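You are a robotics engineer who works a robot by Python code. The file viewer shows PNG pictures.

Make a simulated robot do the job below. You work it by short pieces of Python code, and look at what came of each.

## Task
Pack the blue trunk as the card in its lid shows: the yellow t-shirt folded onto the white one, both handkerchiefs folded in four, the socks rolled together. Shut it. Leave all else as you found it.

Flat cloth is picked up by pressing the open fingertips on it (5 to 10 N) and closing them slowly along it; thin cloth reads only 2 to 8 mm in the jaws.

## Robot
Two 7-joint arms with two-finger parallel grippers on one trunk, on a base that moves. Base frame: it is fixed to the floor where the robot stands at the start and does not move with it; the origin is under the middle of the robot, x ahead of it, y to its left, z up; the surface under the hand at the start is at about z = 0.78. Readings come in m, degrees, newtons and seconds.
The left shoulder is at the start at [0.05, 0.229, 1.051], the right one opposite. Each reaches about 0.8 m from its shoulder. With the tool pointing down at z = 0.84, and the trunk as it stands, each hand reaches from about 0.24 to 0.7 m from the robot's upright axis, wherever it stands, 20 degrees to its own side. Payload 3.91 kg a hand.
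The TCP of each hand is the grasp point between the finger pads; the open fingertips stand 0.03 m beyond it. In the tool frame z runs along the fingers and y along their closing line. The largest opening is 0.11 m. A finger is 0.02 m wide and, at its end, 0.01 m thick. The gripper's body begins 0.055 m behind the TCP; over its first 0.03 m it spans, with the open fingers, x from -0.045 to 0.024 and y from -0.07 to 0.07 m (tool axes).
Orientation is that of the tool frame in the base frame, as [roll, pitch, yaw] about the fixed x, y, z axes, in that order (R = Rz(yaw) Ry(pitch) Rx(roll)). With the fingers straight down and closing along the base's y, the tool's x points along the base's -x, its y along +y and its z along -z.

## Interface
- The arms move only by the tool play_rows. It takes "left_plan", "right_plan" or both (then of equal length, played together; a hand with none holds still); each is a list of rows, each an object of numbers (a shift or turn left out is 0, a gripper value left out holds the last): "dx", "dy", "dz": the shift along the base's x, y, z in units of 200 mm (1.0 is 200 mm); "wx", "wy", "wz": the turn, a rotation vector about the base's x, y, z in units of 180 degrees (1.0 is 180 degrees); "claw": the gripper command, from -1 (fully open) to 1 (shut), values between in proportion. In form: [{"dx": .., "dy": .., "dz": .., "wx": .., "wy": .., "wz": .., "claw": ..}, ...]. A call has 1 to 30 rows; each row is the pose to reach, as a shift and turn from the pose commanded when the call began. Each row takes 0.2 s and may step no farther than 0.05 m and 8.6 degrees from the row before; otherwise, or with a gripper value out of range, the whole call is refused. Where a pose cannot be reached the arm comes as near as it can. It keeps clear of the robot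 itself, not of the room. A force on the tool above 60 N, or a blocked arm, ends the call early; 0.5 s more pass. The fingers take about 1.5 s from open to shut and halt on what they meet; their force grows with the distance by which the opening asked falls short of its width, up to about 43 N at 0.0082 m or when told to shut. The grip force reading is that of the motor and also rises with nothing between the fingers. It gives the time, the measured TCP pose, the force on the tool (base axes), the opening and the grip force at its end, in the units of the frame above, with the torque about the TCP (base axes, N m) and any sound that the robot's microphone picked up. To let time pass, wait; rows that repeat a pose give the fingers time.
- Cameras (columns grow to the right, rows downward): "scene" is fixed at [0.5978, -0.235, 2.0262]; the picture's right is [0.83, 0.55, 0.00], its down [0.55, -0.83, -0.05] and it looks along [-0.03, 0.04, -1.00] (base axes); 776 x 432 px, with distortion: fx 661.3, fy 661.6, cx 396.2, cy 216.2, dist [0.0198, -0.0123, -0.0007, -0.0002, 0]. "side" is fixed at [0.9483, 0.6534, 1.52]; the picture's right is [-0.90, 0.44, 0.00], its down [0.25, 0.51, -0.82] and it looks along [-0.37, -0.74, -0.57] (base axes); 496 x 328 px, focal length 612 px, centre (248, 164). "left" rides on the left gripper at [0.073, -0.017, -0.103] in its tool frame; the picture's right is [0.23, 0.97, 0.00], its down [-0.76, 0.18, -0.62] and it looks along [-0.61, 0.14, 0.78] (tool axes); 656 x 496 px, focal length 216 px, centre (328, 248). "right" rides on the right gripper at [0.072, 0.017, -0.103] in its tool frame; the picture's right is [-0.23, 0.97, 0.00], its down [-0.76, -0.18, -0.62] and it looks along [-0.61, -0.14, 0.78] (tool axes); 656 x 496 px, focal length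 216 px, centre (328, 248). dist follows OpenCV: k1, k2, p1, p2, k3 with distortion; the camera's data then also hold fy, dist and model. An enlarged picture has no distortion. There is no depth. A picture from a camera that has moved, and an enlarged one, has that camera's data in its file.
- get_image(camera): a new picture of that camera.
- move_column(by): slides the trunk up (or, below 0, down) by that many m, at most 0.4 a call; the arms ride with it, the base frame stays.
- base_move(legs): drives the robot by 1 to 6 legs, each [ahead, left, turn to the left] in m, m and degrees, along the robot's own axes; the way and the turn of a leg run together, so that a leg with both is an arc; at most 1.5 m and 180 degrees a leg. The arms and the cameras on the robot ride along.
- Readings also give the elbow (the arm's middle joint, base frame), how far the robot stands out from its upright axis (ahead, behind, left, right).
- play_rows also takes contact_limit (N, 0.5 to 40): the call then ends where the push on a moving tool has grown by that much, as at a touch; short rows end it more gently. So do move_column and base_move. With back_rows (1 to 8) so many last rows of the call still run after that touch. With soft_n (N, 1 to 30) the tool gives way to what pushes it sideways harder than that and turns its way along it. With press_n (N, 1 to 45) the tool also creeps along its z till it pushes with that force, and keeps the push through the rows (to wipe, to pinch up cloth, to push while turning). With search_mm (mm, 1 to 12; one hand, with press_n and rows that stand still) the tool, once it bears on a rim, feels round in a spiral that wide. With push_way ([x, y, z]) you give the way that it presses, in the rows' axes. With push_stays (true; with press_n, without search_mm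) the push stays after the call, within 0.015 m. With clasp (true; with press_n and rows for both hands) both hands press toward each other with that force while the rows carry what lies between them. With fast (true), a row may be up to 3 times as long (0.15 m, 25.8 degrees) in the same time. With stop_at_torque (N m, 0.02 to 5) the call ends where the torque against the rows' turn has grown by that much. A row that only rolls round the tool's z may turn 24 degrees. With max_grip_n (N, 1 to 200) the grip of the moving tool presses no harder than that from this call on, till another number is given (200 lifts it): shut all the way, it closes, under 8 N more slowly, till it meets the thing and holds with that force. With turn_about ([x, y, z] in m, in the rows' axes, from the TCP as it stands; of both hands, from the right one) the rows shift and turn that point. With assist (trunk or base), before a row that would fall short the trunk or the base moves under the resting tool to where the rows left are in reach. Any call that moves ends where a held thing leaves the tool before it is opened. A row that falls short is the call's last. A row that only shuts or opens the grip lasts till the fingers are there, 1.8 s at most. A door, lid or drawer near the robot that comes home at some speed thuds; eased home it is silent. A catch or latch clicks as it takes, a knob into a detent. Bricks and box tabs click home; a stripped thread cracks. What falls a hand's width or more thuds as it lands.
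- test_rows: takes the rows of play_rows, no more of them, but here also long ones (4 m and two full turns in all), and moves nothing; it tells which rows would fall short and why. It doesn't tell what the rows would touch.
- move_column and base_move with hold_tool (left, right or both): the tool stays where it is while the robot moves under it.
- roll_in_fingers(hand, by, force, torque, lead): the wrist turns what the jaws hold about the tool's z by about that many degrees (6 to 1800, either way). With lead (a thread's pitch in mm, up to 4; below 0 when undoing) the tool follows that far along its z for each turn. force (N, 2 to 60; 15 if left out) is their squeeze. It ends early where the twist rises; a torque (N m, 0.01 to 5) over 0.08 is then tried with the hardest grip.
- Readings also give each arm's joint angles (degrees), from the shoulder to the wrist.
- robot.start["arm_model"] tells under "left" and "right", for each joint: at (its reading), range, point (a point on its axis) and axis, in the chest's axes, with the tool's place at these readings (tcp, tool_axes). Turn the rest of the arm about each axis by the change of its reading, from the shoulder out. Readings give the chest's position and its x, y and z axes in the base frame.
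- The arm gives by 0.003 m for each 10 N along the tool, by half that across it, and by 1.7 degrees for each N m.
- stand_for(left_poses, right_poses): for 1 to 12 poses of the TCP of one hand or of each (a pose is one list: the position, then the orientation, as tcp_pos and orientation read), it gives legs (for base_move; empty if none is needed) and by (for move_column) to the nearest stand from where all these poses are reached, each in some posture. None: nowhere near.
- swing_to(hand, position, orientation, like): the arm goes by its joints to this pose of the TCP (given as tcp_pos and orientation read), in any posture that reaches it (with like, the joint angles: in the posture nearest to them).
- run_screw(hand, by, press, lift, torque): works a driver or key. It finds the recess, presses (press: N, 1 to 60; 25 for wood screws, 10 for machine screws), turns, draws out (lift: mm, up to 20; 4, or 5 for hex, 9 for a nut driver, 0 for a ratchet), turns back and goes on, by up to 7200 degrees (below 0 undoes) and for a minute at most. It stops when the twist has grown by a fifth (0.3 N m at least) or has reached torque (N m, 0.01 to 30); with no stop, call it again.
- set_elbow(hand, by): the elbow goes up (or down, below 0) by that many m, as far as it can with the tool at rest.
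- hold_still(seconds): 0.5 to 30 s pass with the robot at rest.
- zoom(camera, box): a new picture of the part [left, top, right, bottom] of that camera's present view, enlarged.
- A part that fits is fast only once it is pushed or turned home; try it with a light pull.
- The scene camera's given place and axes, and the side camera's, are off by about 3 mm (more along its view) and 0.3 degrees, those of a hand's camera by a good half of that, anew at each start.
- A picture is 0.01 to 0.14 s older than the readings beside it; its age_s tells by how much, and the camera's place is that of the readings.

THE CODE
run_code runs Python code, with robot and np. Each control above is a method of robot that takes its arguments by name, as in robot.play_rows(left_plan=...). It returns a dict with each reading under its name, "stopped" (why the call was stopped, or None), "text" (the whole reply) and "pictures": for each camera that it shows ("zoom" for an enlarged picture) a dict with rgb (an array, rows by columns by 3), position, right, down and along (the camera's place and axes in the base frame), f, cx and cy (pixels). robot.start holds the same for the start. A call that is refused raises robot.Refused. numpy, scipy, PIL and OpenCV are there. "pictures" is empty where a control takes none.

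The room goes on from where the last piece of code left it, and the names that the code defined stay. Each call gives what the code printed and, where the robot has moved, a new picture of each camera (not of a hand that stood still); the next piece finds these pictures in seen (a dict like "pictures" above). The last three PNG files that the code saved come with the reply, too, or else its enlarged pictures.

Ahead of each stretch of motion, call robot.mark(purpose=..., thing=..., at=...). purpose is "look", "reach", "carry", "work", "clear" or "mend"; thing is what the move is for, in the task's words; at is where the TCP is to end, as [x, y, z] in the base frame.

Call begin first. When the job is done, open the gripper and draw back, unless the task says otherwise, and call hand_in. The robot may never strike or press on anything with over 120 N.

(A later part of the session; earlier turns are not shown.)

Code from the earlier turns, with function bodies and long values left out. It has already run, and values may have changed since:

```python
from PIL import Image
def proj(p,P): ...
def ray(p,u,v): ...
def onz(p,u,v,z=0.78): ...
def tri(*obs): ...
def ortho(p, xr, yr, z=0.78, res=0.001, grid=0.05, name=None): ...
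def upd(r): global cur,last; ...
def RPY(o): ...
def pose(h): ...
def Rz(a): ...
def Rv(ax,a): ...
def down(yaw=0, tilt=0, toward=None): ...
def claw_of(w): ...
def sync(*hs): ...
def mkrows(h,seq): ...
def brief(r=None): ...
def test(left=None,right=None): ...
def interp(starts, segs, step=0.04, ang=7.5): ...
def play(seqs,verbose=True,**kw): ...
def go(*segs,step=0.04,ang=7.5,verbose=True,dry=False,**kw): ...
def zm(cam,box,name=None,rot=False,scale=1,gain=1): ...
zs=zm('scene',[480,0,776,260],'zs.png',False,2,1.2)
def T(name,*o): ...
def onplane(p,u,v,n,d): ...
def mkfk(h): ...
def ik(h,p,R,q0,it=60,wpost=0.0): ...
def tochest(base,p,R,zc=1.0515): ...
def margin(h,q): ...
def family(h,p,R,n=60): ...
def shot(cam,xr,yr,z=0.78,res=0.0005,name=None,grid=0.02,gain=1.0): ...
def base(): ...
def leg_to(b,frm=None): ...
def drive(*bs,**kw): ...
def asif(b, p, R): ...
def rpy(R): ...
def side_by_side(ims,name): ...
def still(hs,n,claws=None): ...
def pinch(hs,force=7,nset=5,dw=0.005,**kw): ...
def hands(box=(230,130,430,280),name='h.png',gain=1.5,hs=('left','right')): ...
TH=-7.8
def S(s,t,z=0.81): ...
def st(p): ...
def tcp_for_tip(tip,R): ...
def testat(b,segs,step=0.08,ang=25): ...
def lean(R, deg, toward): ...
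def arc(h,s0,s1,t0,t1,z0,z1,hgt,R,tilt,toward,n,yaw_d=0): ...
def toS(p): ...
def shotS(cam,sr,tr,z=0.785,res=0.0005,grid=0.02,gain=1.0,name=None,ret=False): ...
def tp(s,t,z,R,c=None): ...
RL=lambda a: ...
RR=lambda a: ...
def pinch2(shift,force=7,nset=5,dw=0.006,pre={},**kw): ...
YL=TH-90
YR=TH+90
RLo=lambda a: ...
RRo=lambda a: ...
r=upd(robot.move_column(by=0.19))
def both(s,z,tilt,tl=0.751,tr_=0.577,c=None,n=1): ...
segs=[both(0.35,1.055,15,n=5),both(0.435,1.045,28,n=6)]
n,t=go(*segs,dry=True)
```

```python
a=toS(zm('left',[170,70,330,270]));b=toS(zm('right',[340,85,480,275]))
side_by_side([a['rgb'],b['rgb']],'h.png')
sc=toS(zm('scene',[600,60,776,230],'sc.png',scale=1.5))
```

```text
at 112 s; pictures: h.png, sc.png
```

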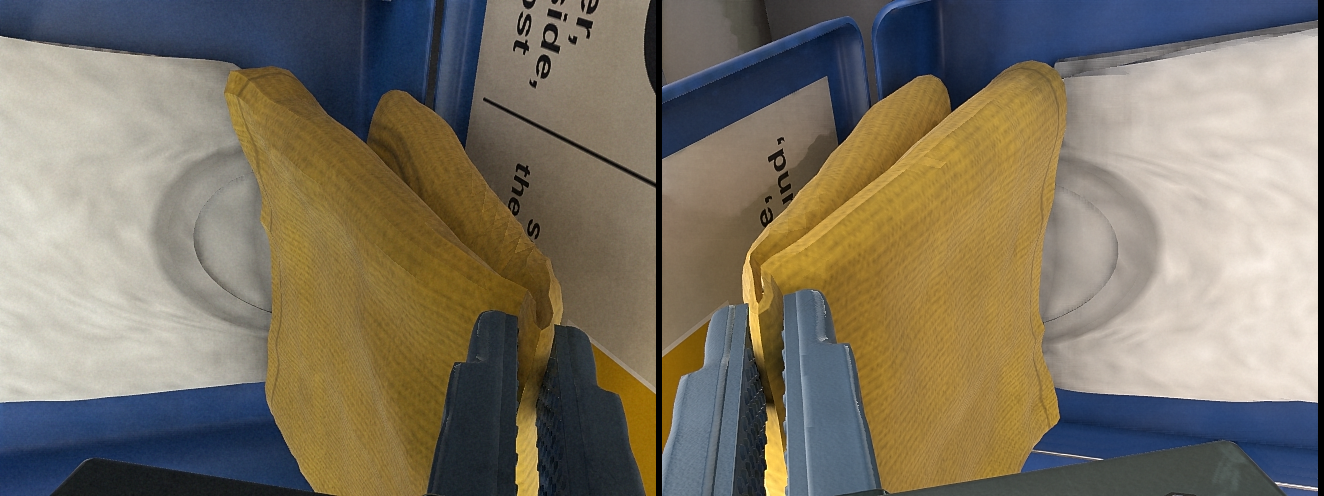

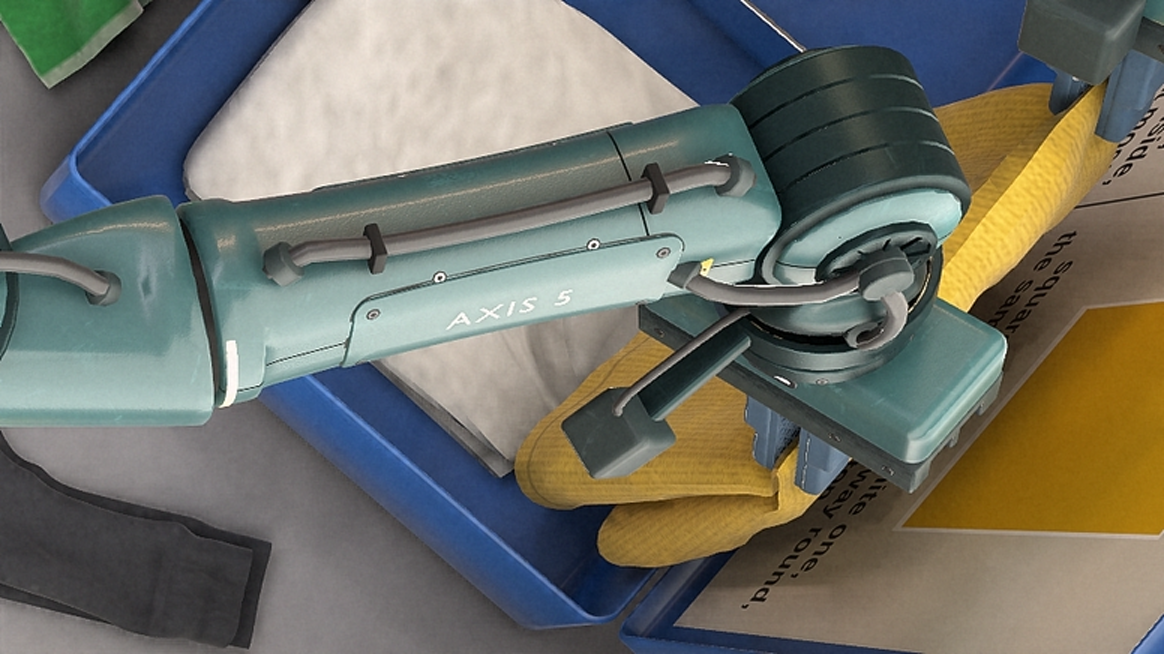

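```python
print(tri((a,224,94),(b,1059-662,420)))
print(tri((a,266,395),(b,1067-662,95)))
print(tri((a,261,215),(b,1039-662,335)))
```

```text
(array([0.3812, 0.7669, 0.8425]), [0.0015740999361388399, 0.0015740999361389062])
(array([0.3924, 0.5822, 0.8169]), [0.000726014477005411, 0.0007260144770054514])
(array([0.3959, 0.7105, 0.8312]), [2.6449792699101565e-06, 2.6449792699666655e-06])
at 112 s; pictures: none, as the robot has not moved
```

```python
segs=[both(0.442,1.019,28,n=2),both(0.39,1.011,26,n=2),both(0.335,1.002,25,n=2),both(0.29,0.975,25,n=2),both(0.26,0.94,25,n=2)]
n,t=go(*segs,dry=True);print(n,t)
if 'every row' in t:
    go(*segs)
    hands((120,40,520,300),gain=1.2)
    sr,tr=(0.12,0.50),(0.50,0.84)
    side_by_side([shotS('left',sr,tr,0.805,0.0007),shotS('right',sr,tr,0.805,0.0007),shotS('scene',sr,tr,0.805,0.0007)],'v.png')
```

```text
10 every row is in reach
t 114.3 stopped None base [0.289, 0.2749, -7.4] chest [0.2888, 0.2762, 1.1962]
  left [0.7524, 0.2981, 0.9638] [155.1, -0.1, 82.2] F [-0.4, -0.4, 0.0] w 0.0081 g 14.6 q [77.1, 32.0, -87.2, 114.5, -126.3, 87.4, 172.2] el [0.651, 0.6091, 1.1359]
  right [0.7285, 0.1259, 0.97] [-155.0, -0.1, -98.1] F [0.2, 0.2, -0.7] w 0.0073 g 11.4 q [86.8, 33.6, -96.8, 115.9, 58.6, -81.4, -3.1] el [0.5549, -0.1461, 1.179]
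at 115 s; pictures: scene, right, left, side, h.png, v.png
```

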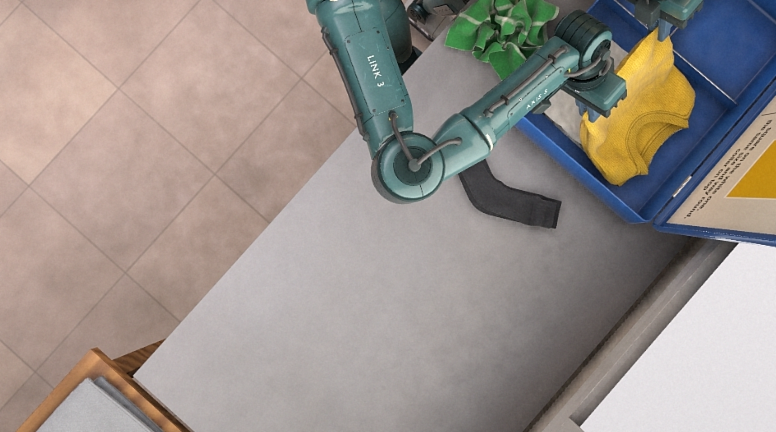

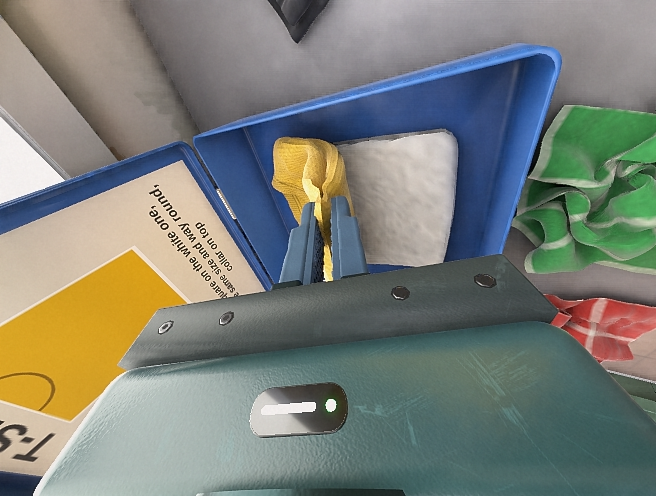

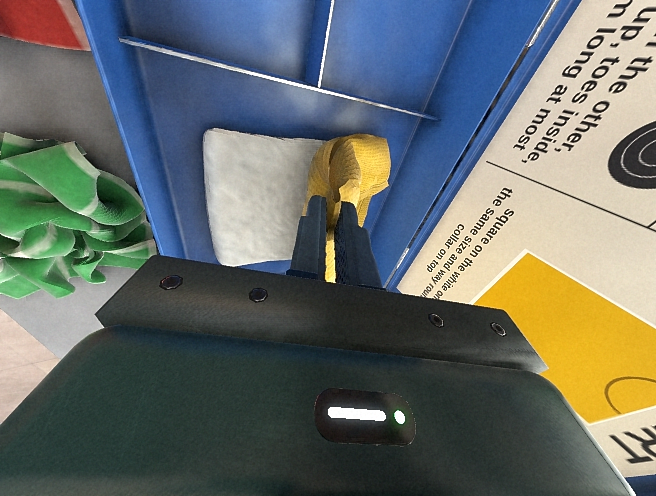

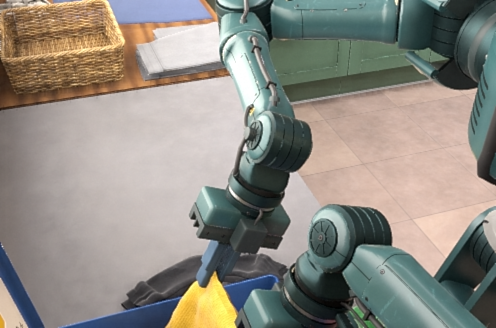

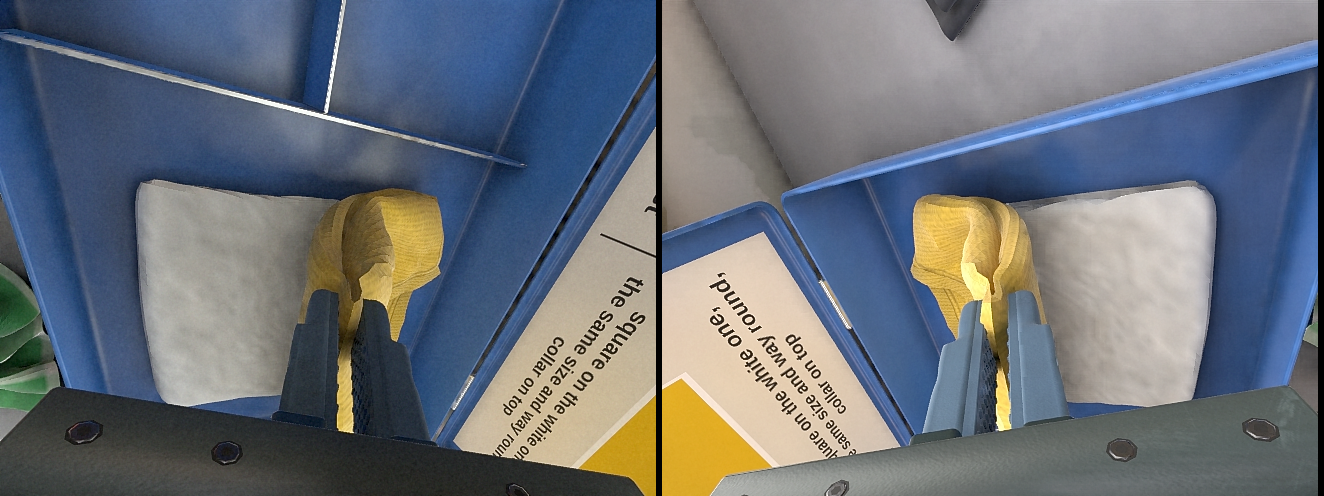

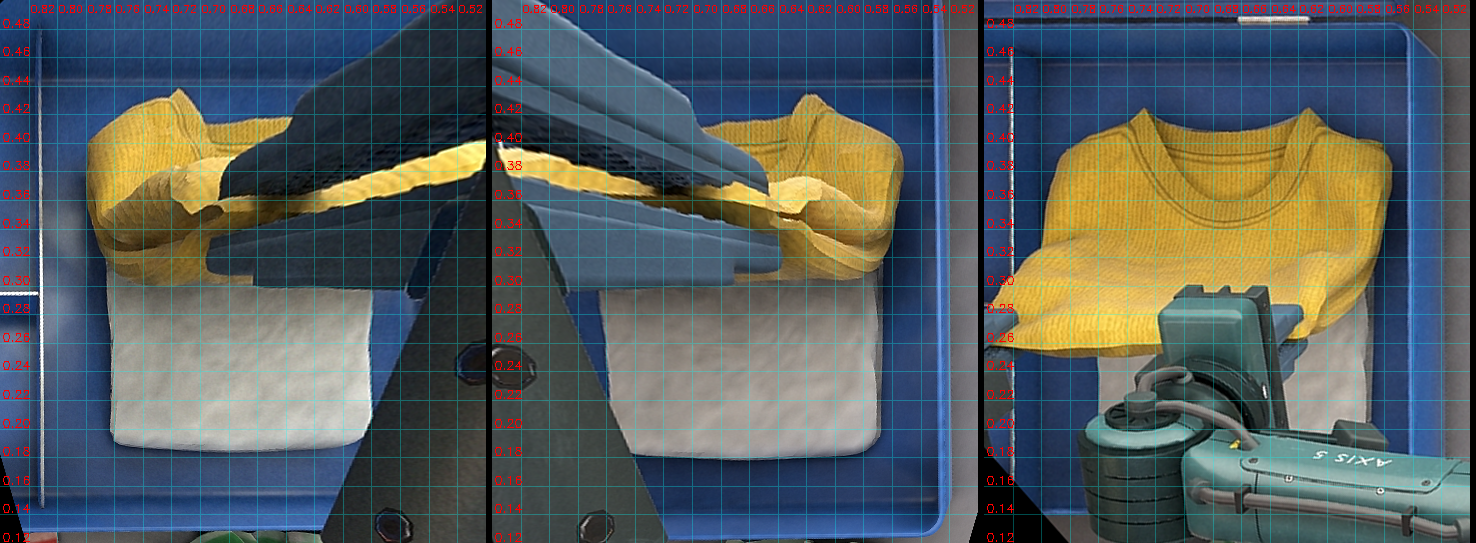

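```python
sync()
segs=[both(0.228,0.895,20,n=3),both(0.209,0.852,16,n=3),both(0.202,0.822,14,n=3)]
n,t=go(*segs,dry=True);print(n,t)
if 'every row' in t:
    go(*segs)
    hands((120,40,520,300),gain=1.2)
    side_by_side([shotS('left',sr,tr,0.81,0.0007),shotS('right',sr,tr,0.81,0.0007),shotS('scene',sr,tr,0.815,0.0007)],'v.png')
```

```text
9 every row is in reach
t 117.2 stopped None base [0.2889, 0.2749, -7.4] chest [0.2882, 0.2764, 1.1952]
  left [0.6997, 0.3047, 0.849] [165.9, 0.0, 82.2] F [-0.4, -0.7, 0.6] w 0.0081 g 13.8 q [58.7, 31.3, -86.0, 111.1, -133.2, 85.4, 169.9] el [0.6201, 0.609, 1.0531]
  right [0.6774, 0.1324, 0.8543] [-166.1, 0.0, -97.7] F [-0.2, 0.2, 0.5] w 0.0073 g 12.7 q [74.6, 32.3, -103.0, 112.5, 54.9, -75.0, -1.8] el [0.5479, -0.1389, 1.1179]
at 118 s; pictures: scene, right, left, side, h.png, v.png
```

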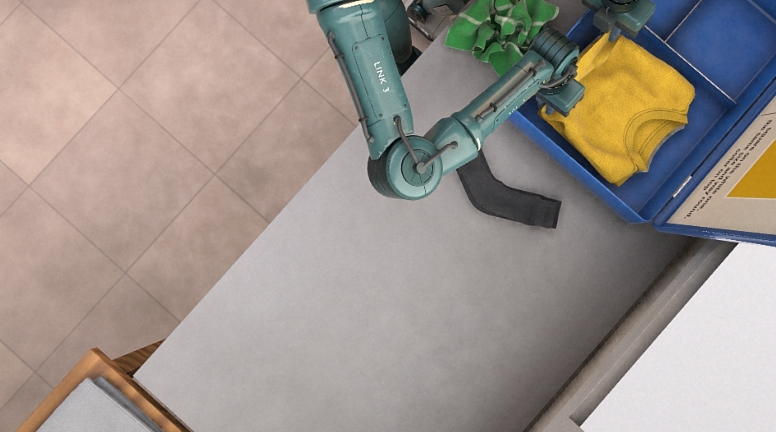

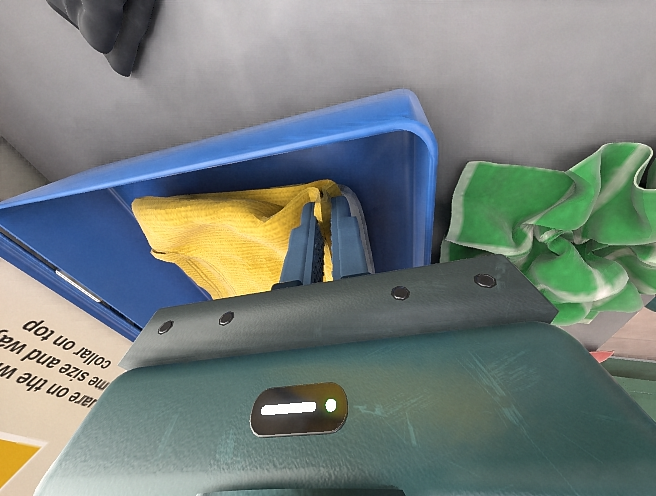

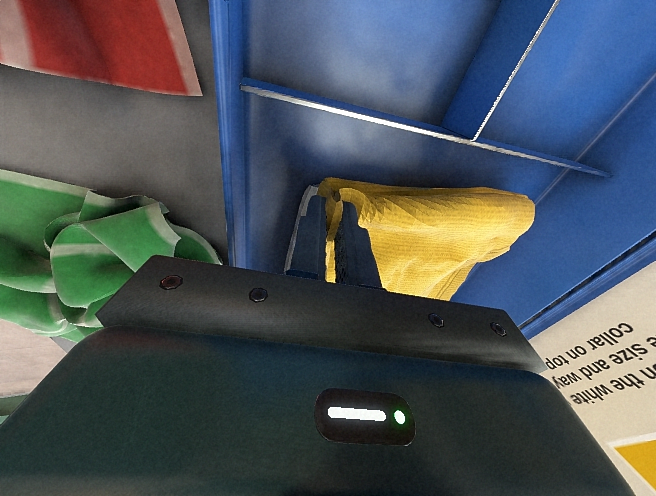

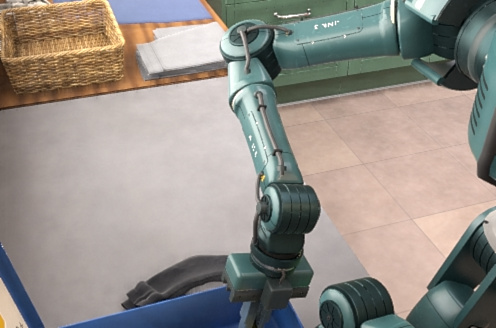

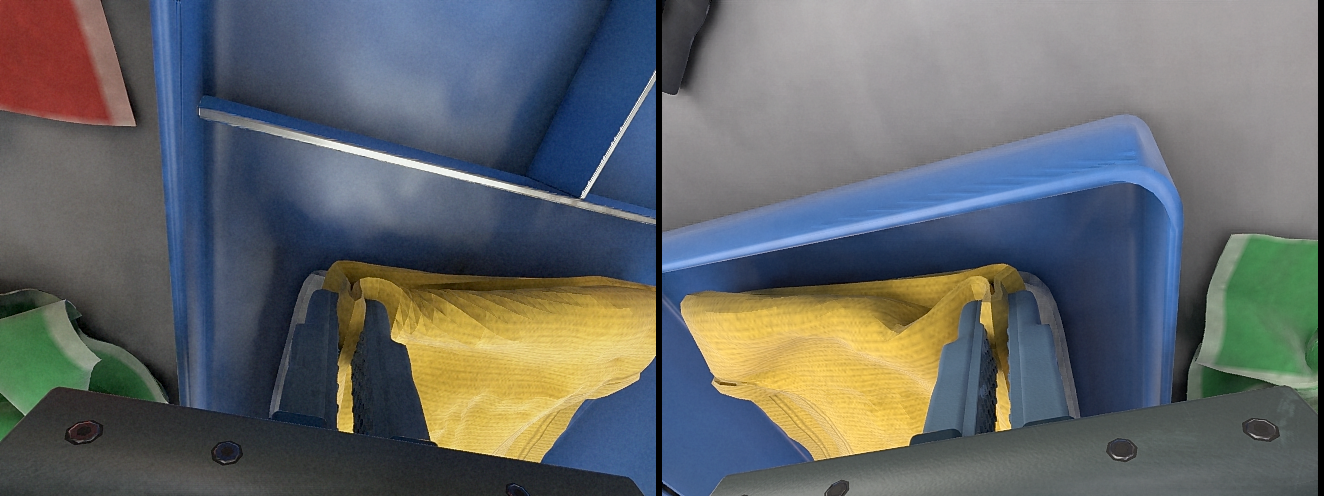

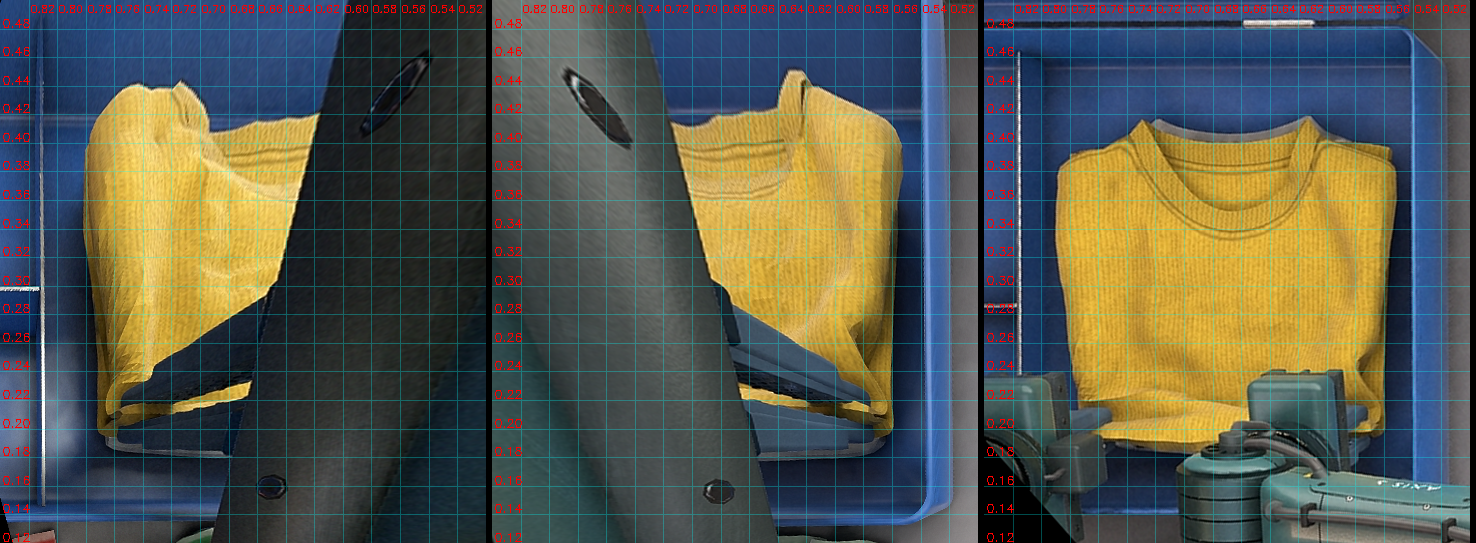

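```python
sync()
robot.mark(purpose='clear',thing='the yellow t-shirt in the trunk',at=list(S(0.19,0.751,0.96)))
w=claw_of(0.028)
segs=[both(0.201,0.826,11,c=w,n=4),both(0.196,0.85,8,c=w,n=3),both(0.195,0.93,0,tl=0.79,tr_=0.53,c=w,n=3)]
n,t=go(*segs,dry=True);print(n,t)
if 'every row' in t:
    go(*segs)
    hands((120,40,520,300),gain=1.2)
    side_by_side([shotS('left',sr,tr,0.82,0.0007),shotS('right',sr,tr,0.82,0.0007),shotS('scene',sr,tr,0.82,0.0007)],'v.png')
```

```text
10 every row is in reach
t 121.5 stopped None base [0.289, 0.2749, -7.4] chest [0.2885, 0.2764, 1.1959]
  left [0.7066, 0.3433, 0.9566] [180.0, 0.3, 82.3] F [-0.3, -0.4, 0.1] w 0.0286 g 0.2 q [68.1, 36.4, -73.5, 111.8, -105.1, 98.9, 161.4] el [0.632, 0.6322, 1.1038]
  right [0.6702, 0.0853, 0.9637] [-179.7, 0.0, -97.5] F [0.1, -0.1, -0.4] w 0.0277 g 0.1 q [86.1, 41.5, -93.5, 114.1, 84.6, -85.5, -17.1] el [0.526, -0.178, 1.1779]
at 122 s; pictures: scene, right, left, side, h.png, v.png
```

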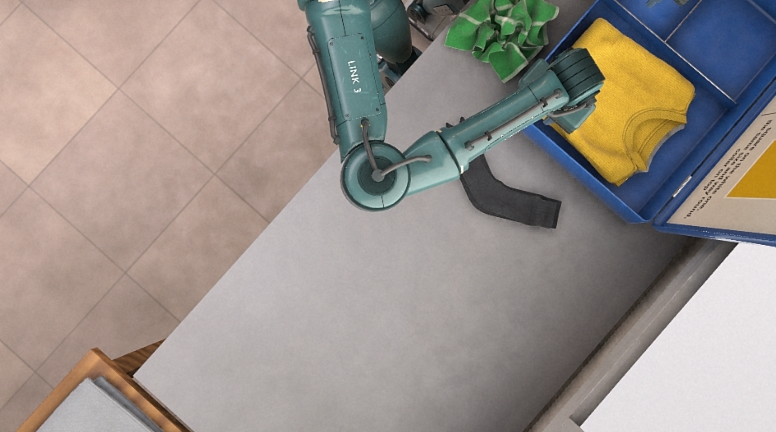

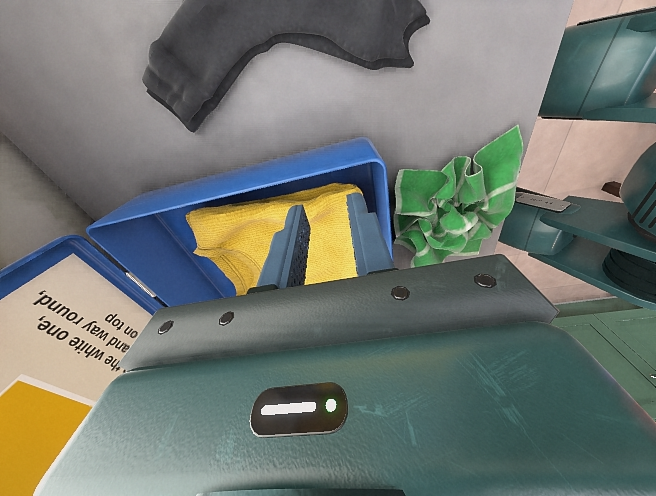

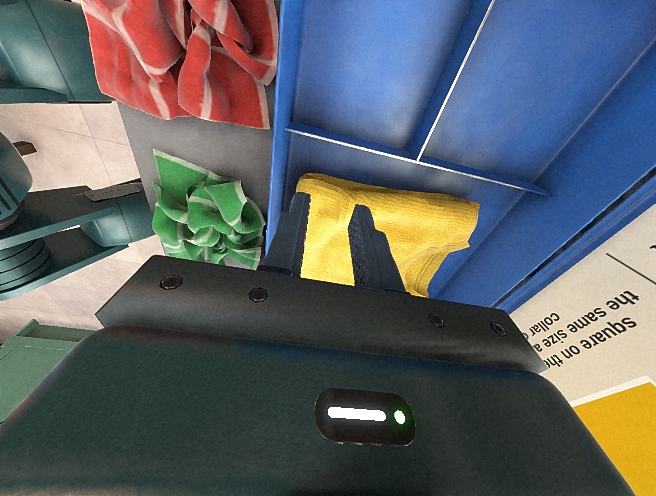

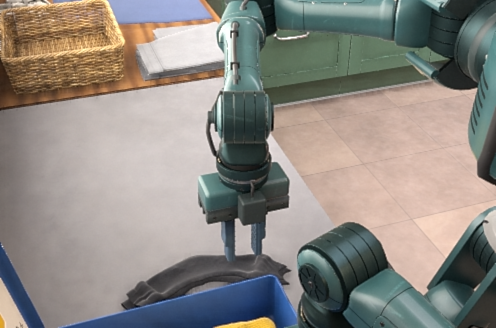

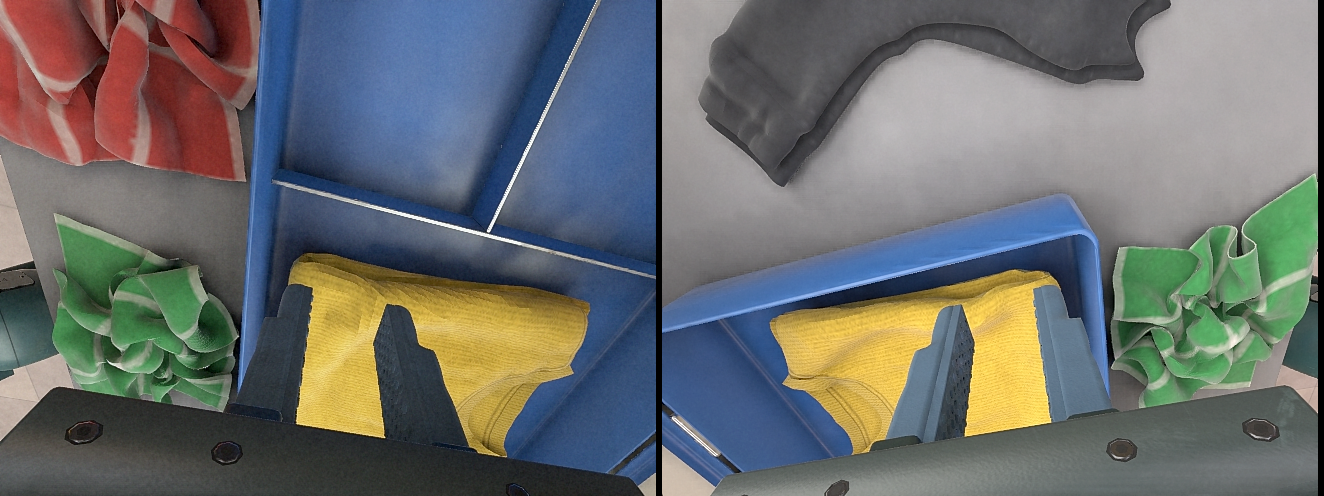

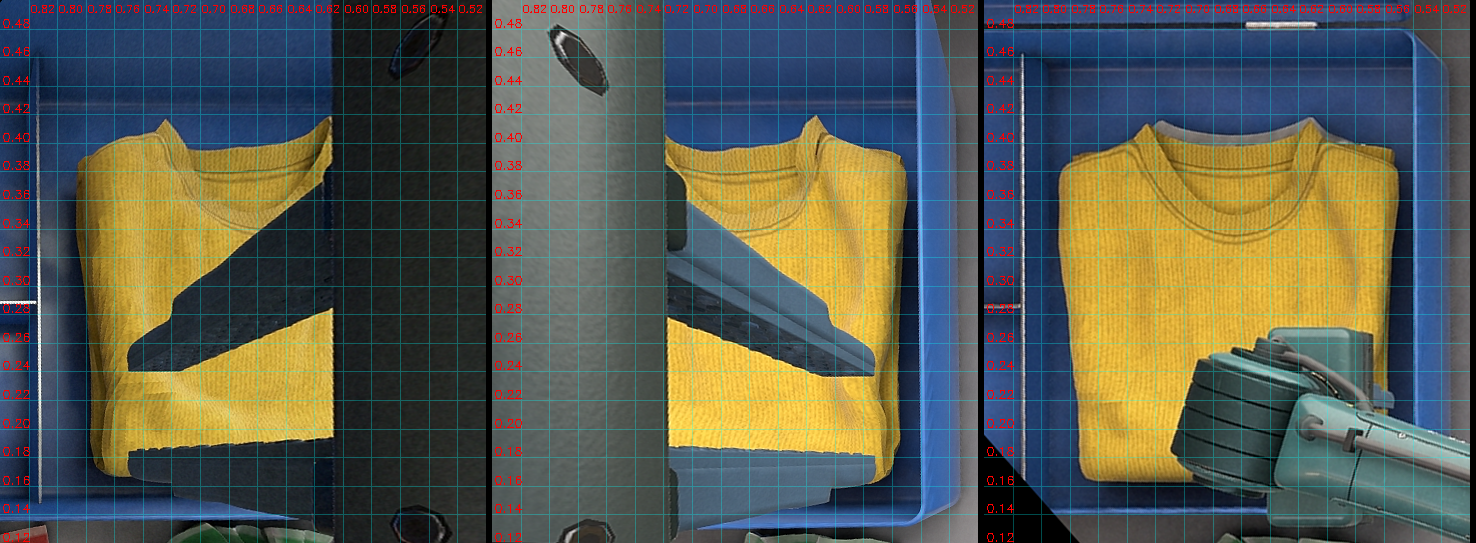

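```python
sync()
robot.mark(purpose='reach',thing='the sides of the yellow t-shirt, to square it on the white one',at=list(S(0.35,0.79,0.84)))
segs=[both(0.345,0.885,0,tl=0.790,tr_=0.545,c=claw_of(0.045),n=4)]
n,t=go(*segs,dry=True);print(n,t)
if 'every row' in t:
    go(*segs)
    hands((120,40,520,300),gain=1.3)
    sr,tr=(0.14,0.48),(0.50,0.84)
    side_by_side([shotS('left',sr,(0.70,0.84),0.805,0.0004,grid=0.01,gain=1.3),shotS('right',sr,(0.50,0.64),0.805,0.0004,grid=0.01,gain=1.3)],'v.png')
```

```text
4 every row is in reach
t 122.8 stopped None base [0.289, 0.2749, -7.4] chest [0.2884, 0.2763, 1.196]
  left [0.8541, 0.3224, 0.9113] [-179.7, -0.1, 82.2] F [-0.6, -0.2, 0.4] w 0.0454 g 0.0 q [71.8, 20.8, -76.6, 68.7, -108.1, 90.2, 135.6] el [0.6611, 0.5511, 1.1081]
  right [0.8211, 0.0802, 0.9177] [179.7, 0.2, -98.1] F [0.3, 0.2, -0.2] w 0.0448 g 0.0 q [82.1, 23.0, -93.6, 70.0, 85.8, -81.3, -41.8] el [0.583, -0.0972, 1.1548]
at 123 s; pictures: scene, right, left, side, h.png, v.png
```

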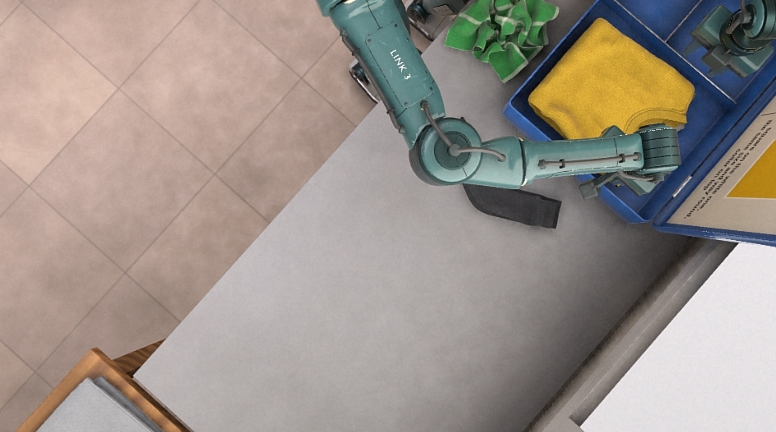

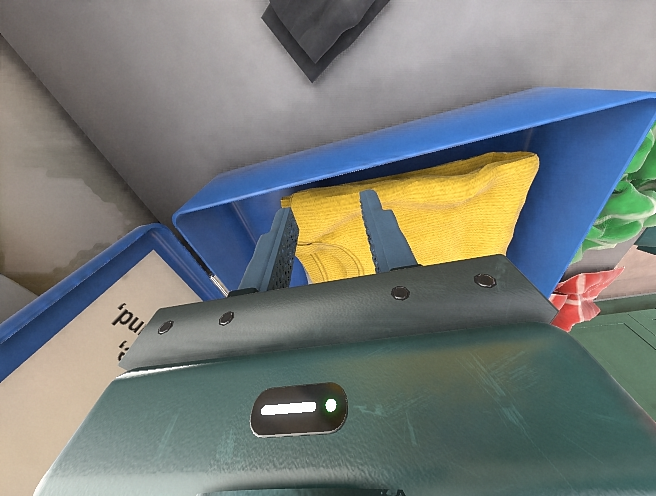

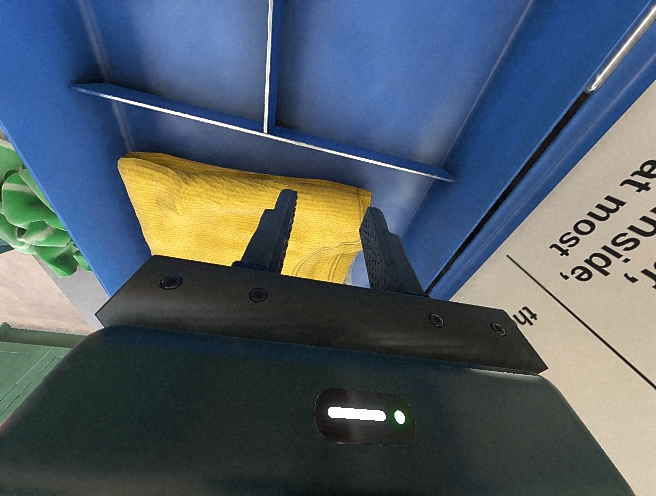

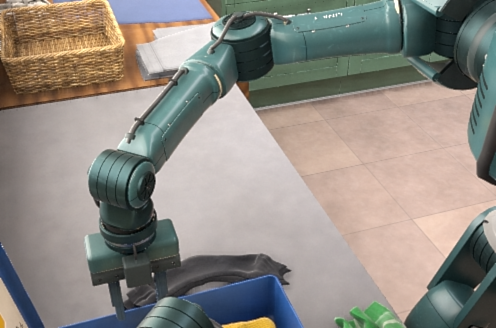

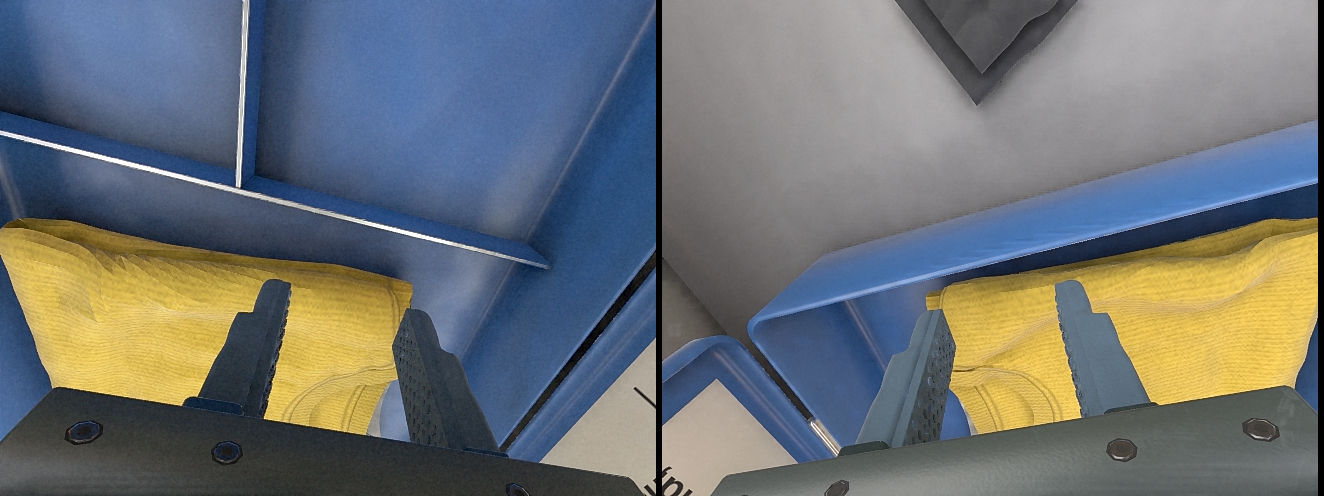

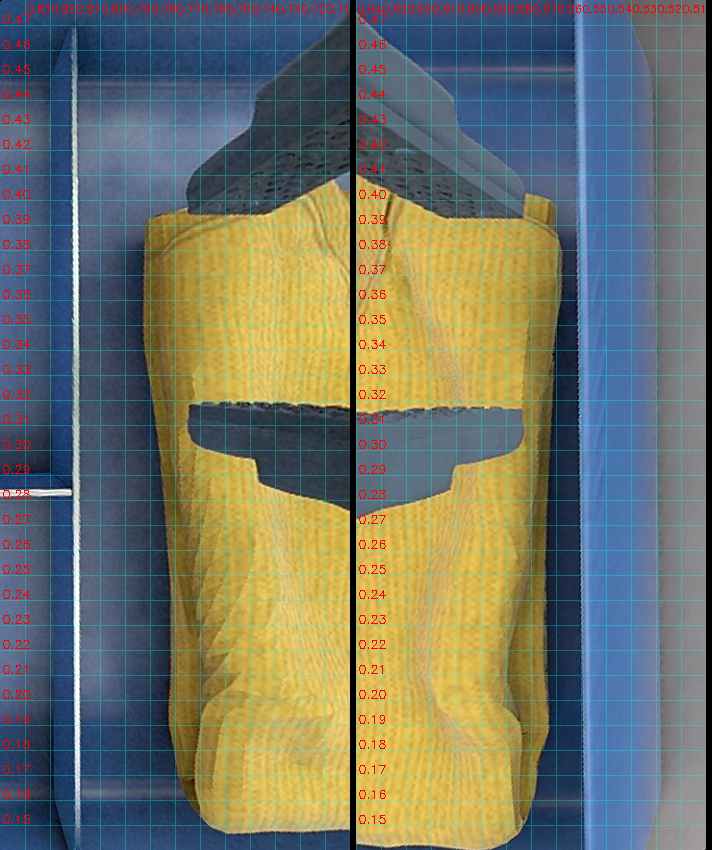

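```python
sync()
robot.mark(purpose='work',thing='square the yellow t-shirt on the white one',at=list(S(0.365,0.765,0.833)))
segs=[both(0.350,0.845,0,tl=0.796,tr_=0.544,n=2),both(0.350,0.803,0,tl=0.796,tr_=0.544,n=3),
      both(0.350,0.803,0,tl=0.778,tr_=0.561,n=3),both(0.364,0.803,0,tl=0.764,tr_=0.574,n=4)]
go(*segs,contact_limit=6)
hands((120,40,520,300),gain=1.3)
side_by_side([shotS('scene',(0.12,0.50),(0.50,0.84),0.82,0.0005)],'v.png')
```

```text
t 128.2 stopped None base [0.289, 0.2749, -7.4] chest [0.2884, 0.2764, 1.1961]
  left [0.8699, 0.2938, 0.8301] [-180.0, -0.1, 82.1] F [-0.5, -0.1, 0.5] w 0.0451 g 0.1 q [66.8, 10.3, -79.2, 50.0, -111.7, 80.3, 129.0] el [0.655, 0.4959, 1.0779]
  right [0.8438, 0.1063, 0.8363] [-179.8, -0.1, -97.7] F [-0.5, -0.4, -0.2] w 0.0448 g 0.0 q [74.5, 12.1, -95.7, 52.4, 82.9, -73.7, -47.6] el [0.5959, -0.04, 1.112]
at 129 s; pictures: scene, right, left, side, h.png, v.png
```

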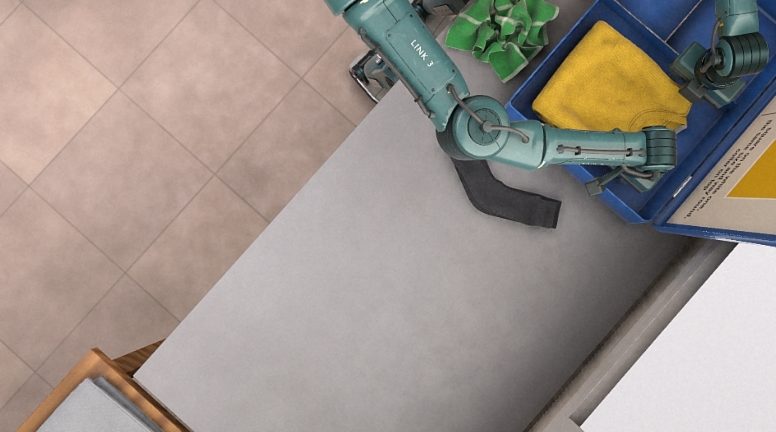

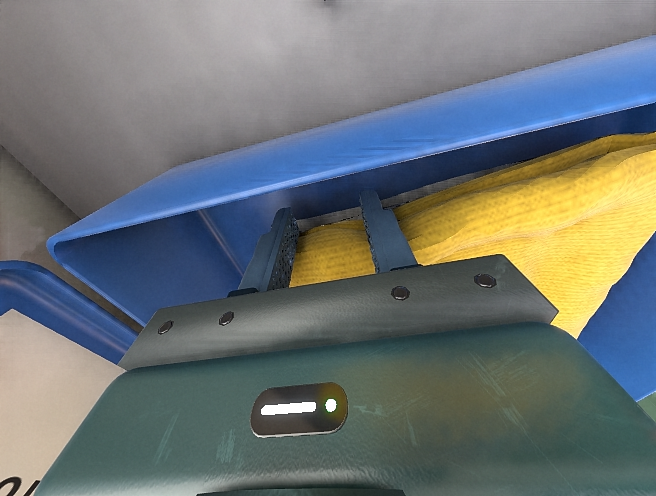

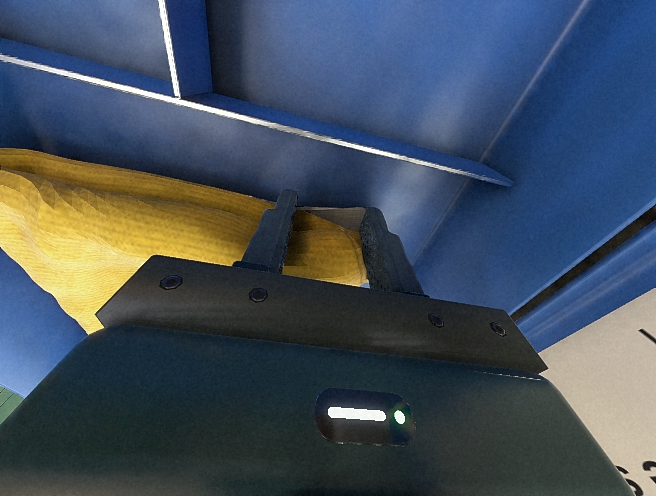

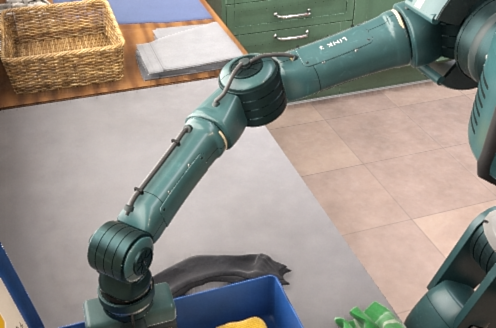

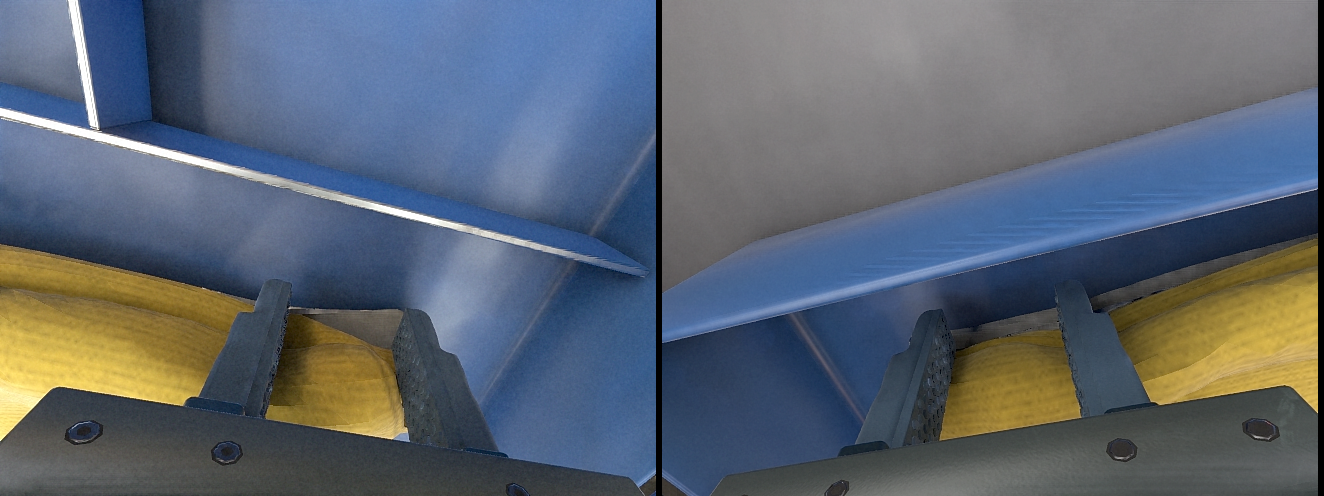

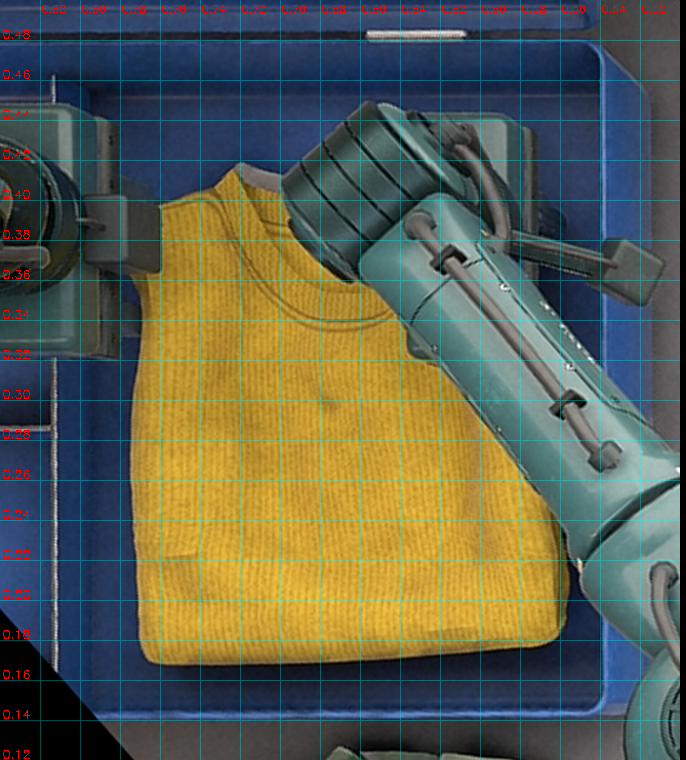

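```python
sync()
go(both(0.373,0.803,0,tl=0.763,tr_=0.575,n=3),verbose=False)
robot.mark(purpose='clear',thing='the yellow t-shirt in the trunk',at=list(S(0.25,0.85,0.96)))
go(both(0.373,0.805,0,tl=0.790,tr_=0.549,n=4),both(0.37,0.90,0,tl=0.795,tr_=0.547,n=3),both(0.26,0.94,0,tl=0.86,tr_=0.47,n=3))
sr=(0.12,0.48)
side_by_side([shotS('left',sr,(0.62,0.84),0.808,0.0005,gain=1.2),shotS('right',sr,(0.50,0.72),0.808,0.0005,gain=1.2),shotS('scene',sr,(0.50,0.84),0.82,0.0005)],'v.png')
```

```text
t 132.1 stopped None base [0.2889, 0.2749, -7.4] chest [0.2885, 0.2765, 1.1956]
  left [0.779, 0.4047, 0.9673] [179.4, 0.0, 82.3] F [-0.4, -0.3, 0.2] w 0.0451 g 0.1 q [71.4, 42.4, -72.3, 100.4, -103.2, 96.8, 144.8] el [0.622, 0.66, 1.1241]
  right [0.7262, 0.0172, 0.9729] [-179.9, 0.1, -97.6] F [0.2, -0.1, 0.1] w 0.0448 g 0.1 q [87.6, 45.4, -92.8, 100.9, 87.4, -85.8, -34.3] el [0.5109, -0.192, 1.185]
at 132 s; pictures: scene, right, left, side, v.png
```

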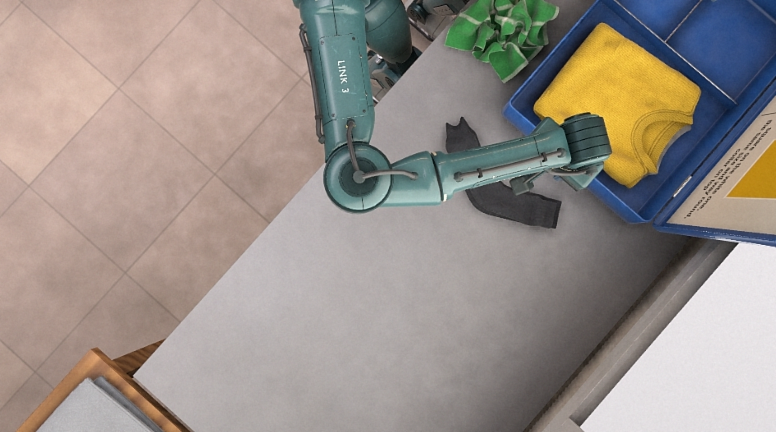

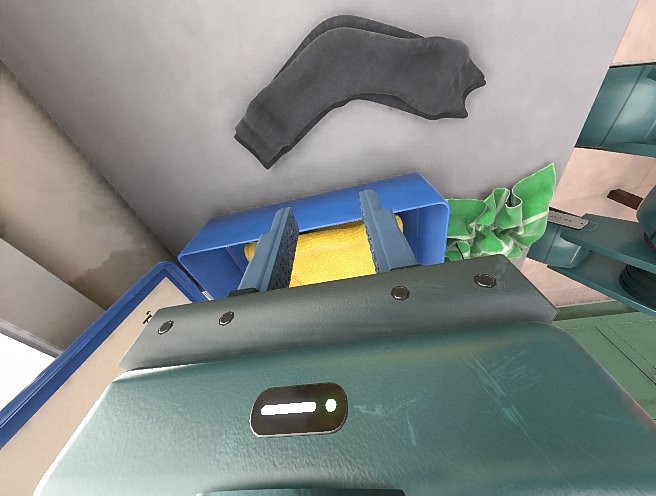

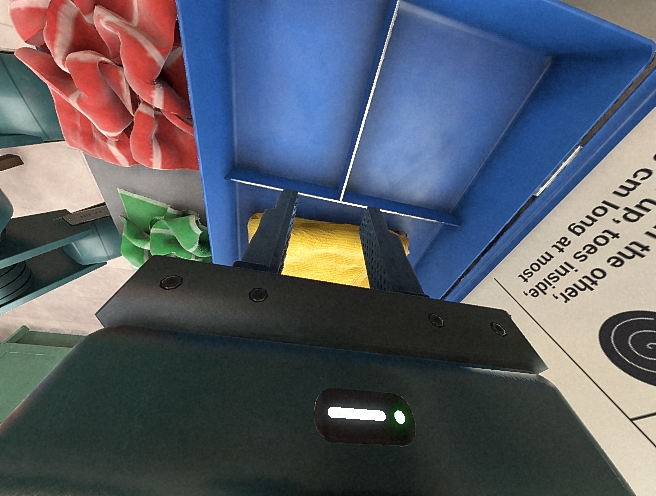

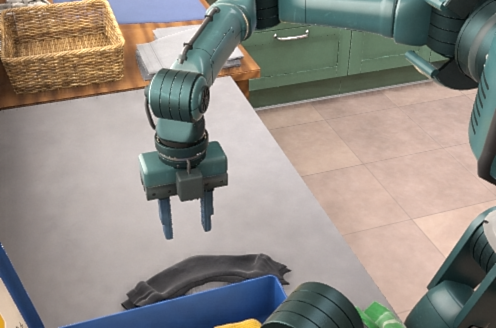

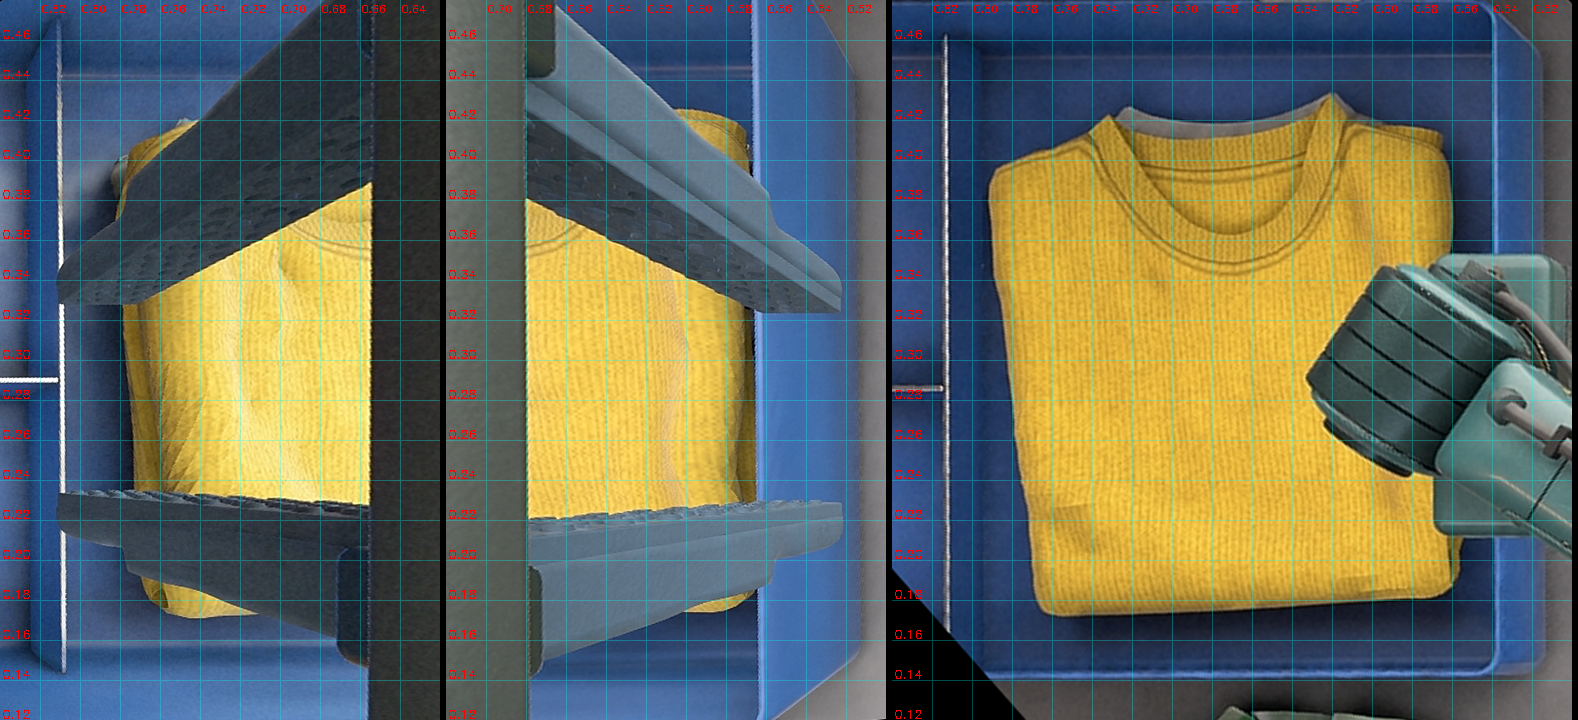

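```python
a=zm('scene',[435,0,570,92],'g.png',scale=1.6,gain=1.1)
b=zm('left',[0,0,230,200],'r.png',scale=1.8,gain=1.1)
side_by_side([shotS('left',(-0.08,0.18),(0.78,1.10),0.79,0.0004,gain=1.1),shotS('scene',(-0.08,0.18),(0.54,0.80),0.79,0.0004,gain=1.1)],'v.png')
```

```text
at 132 s; pictures: g.png, r.png, v.png
```

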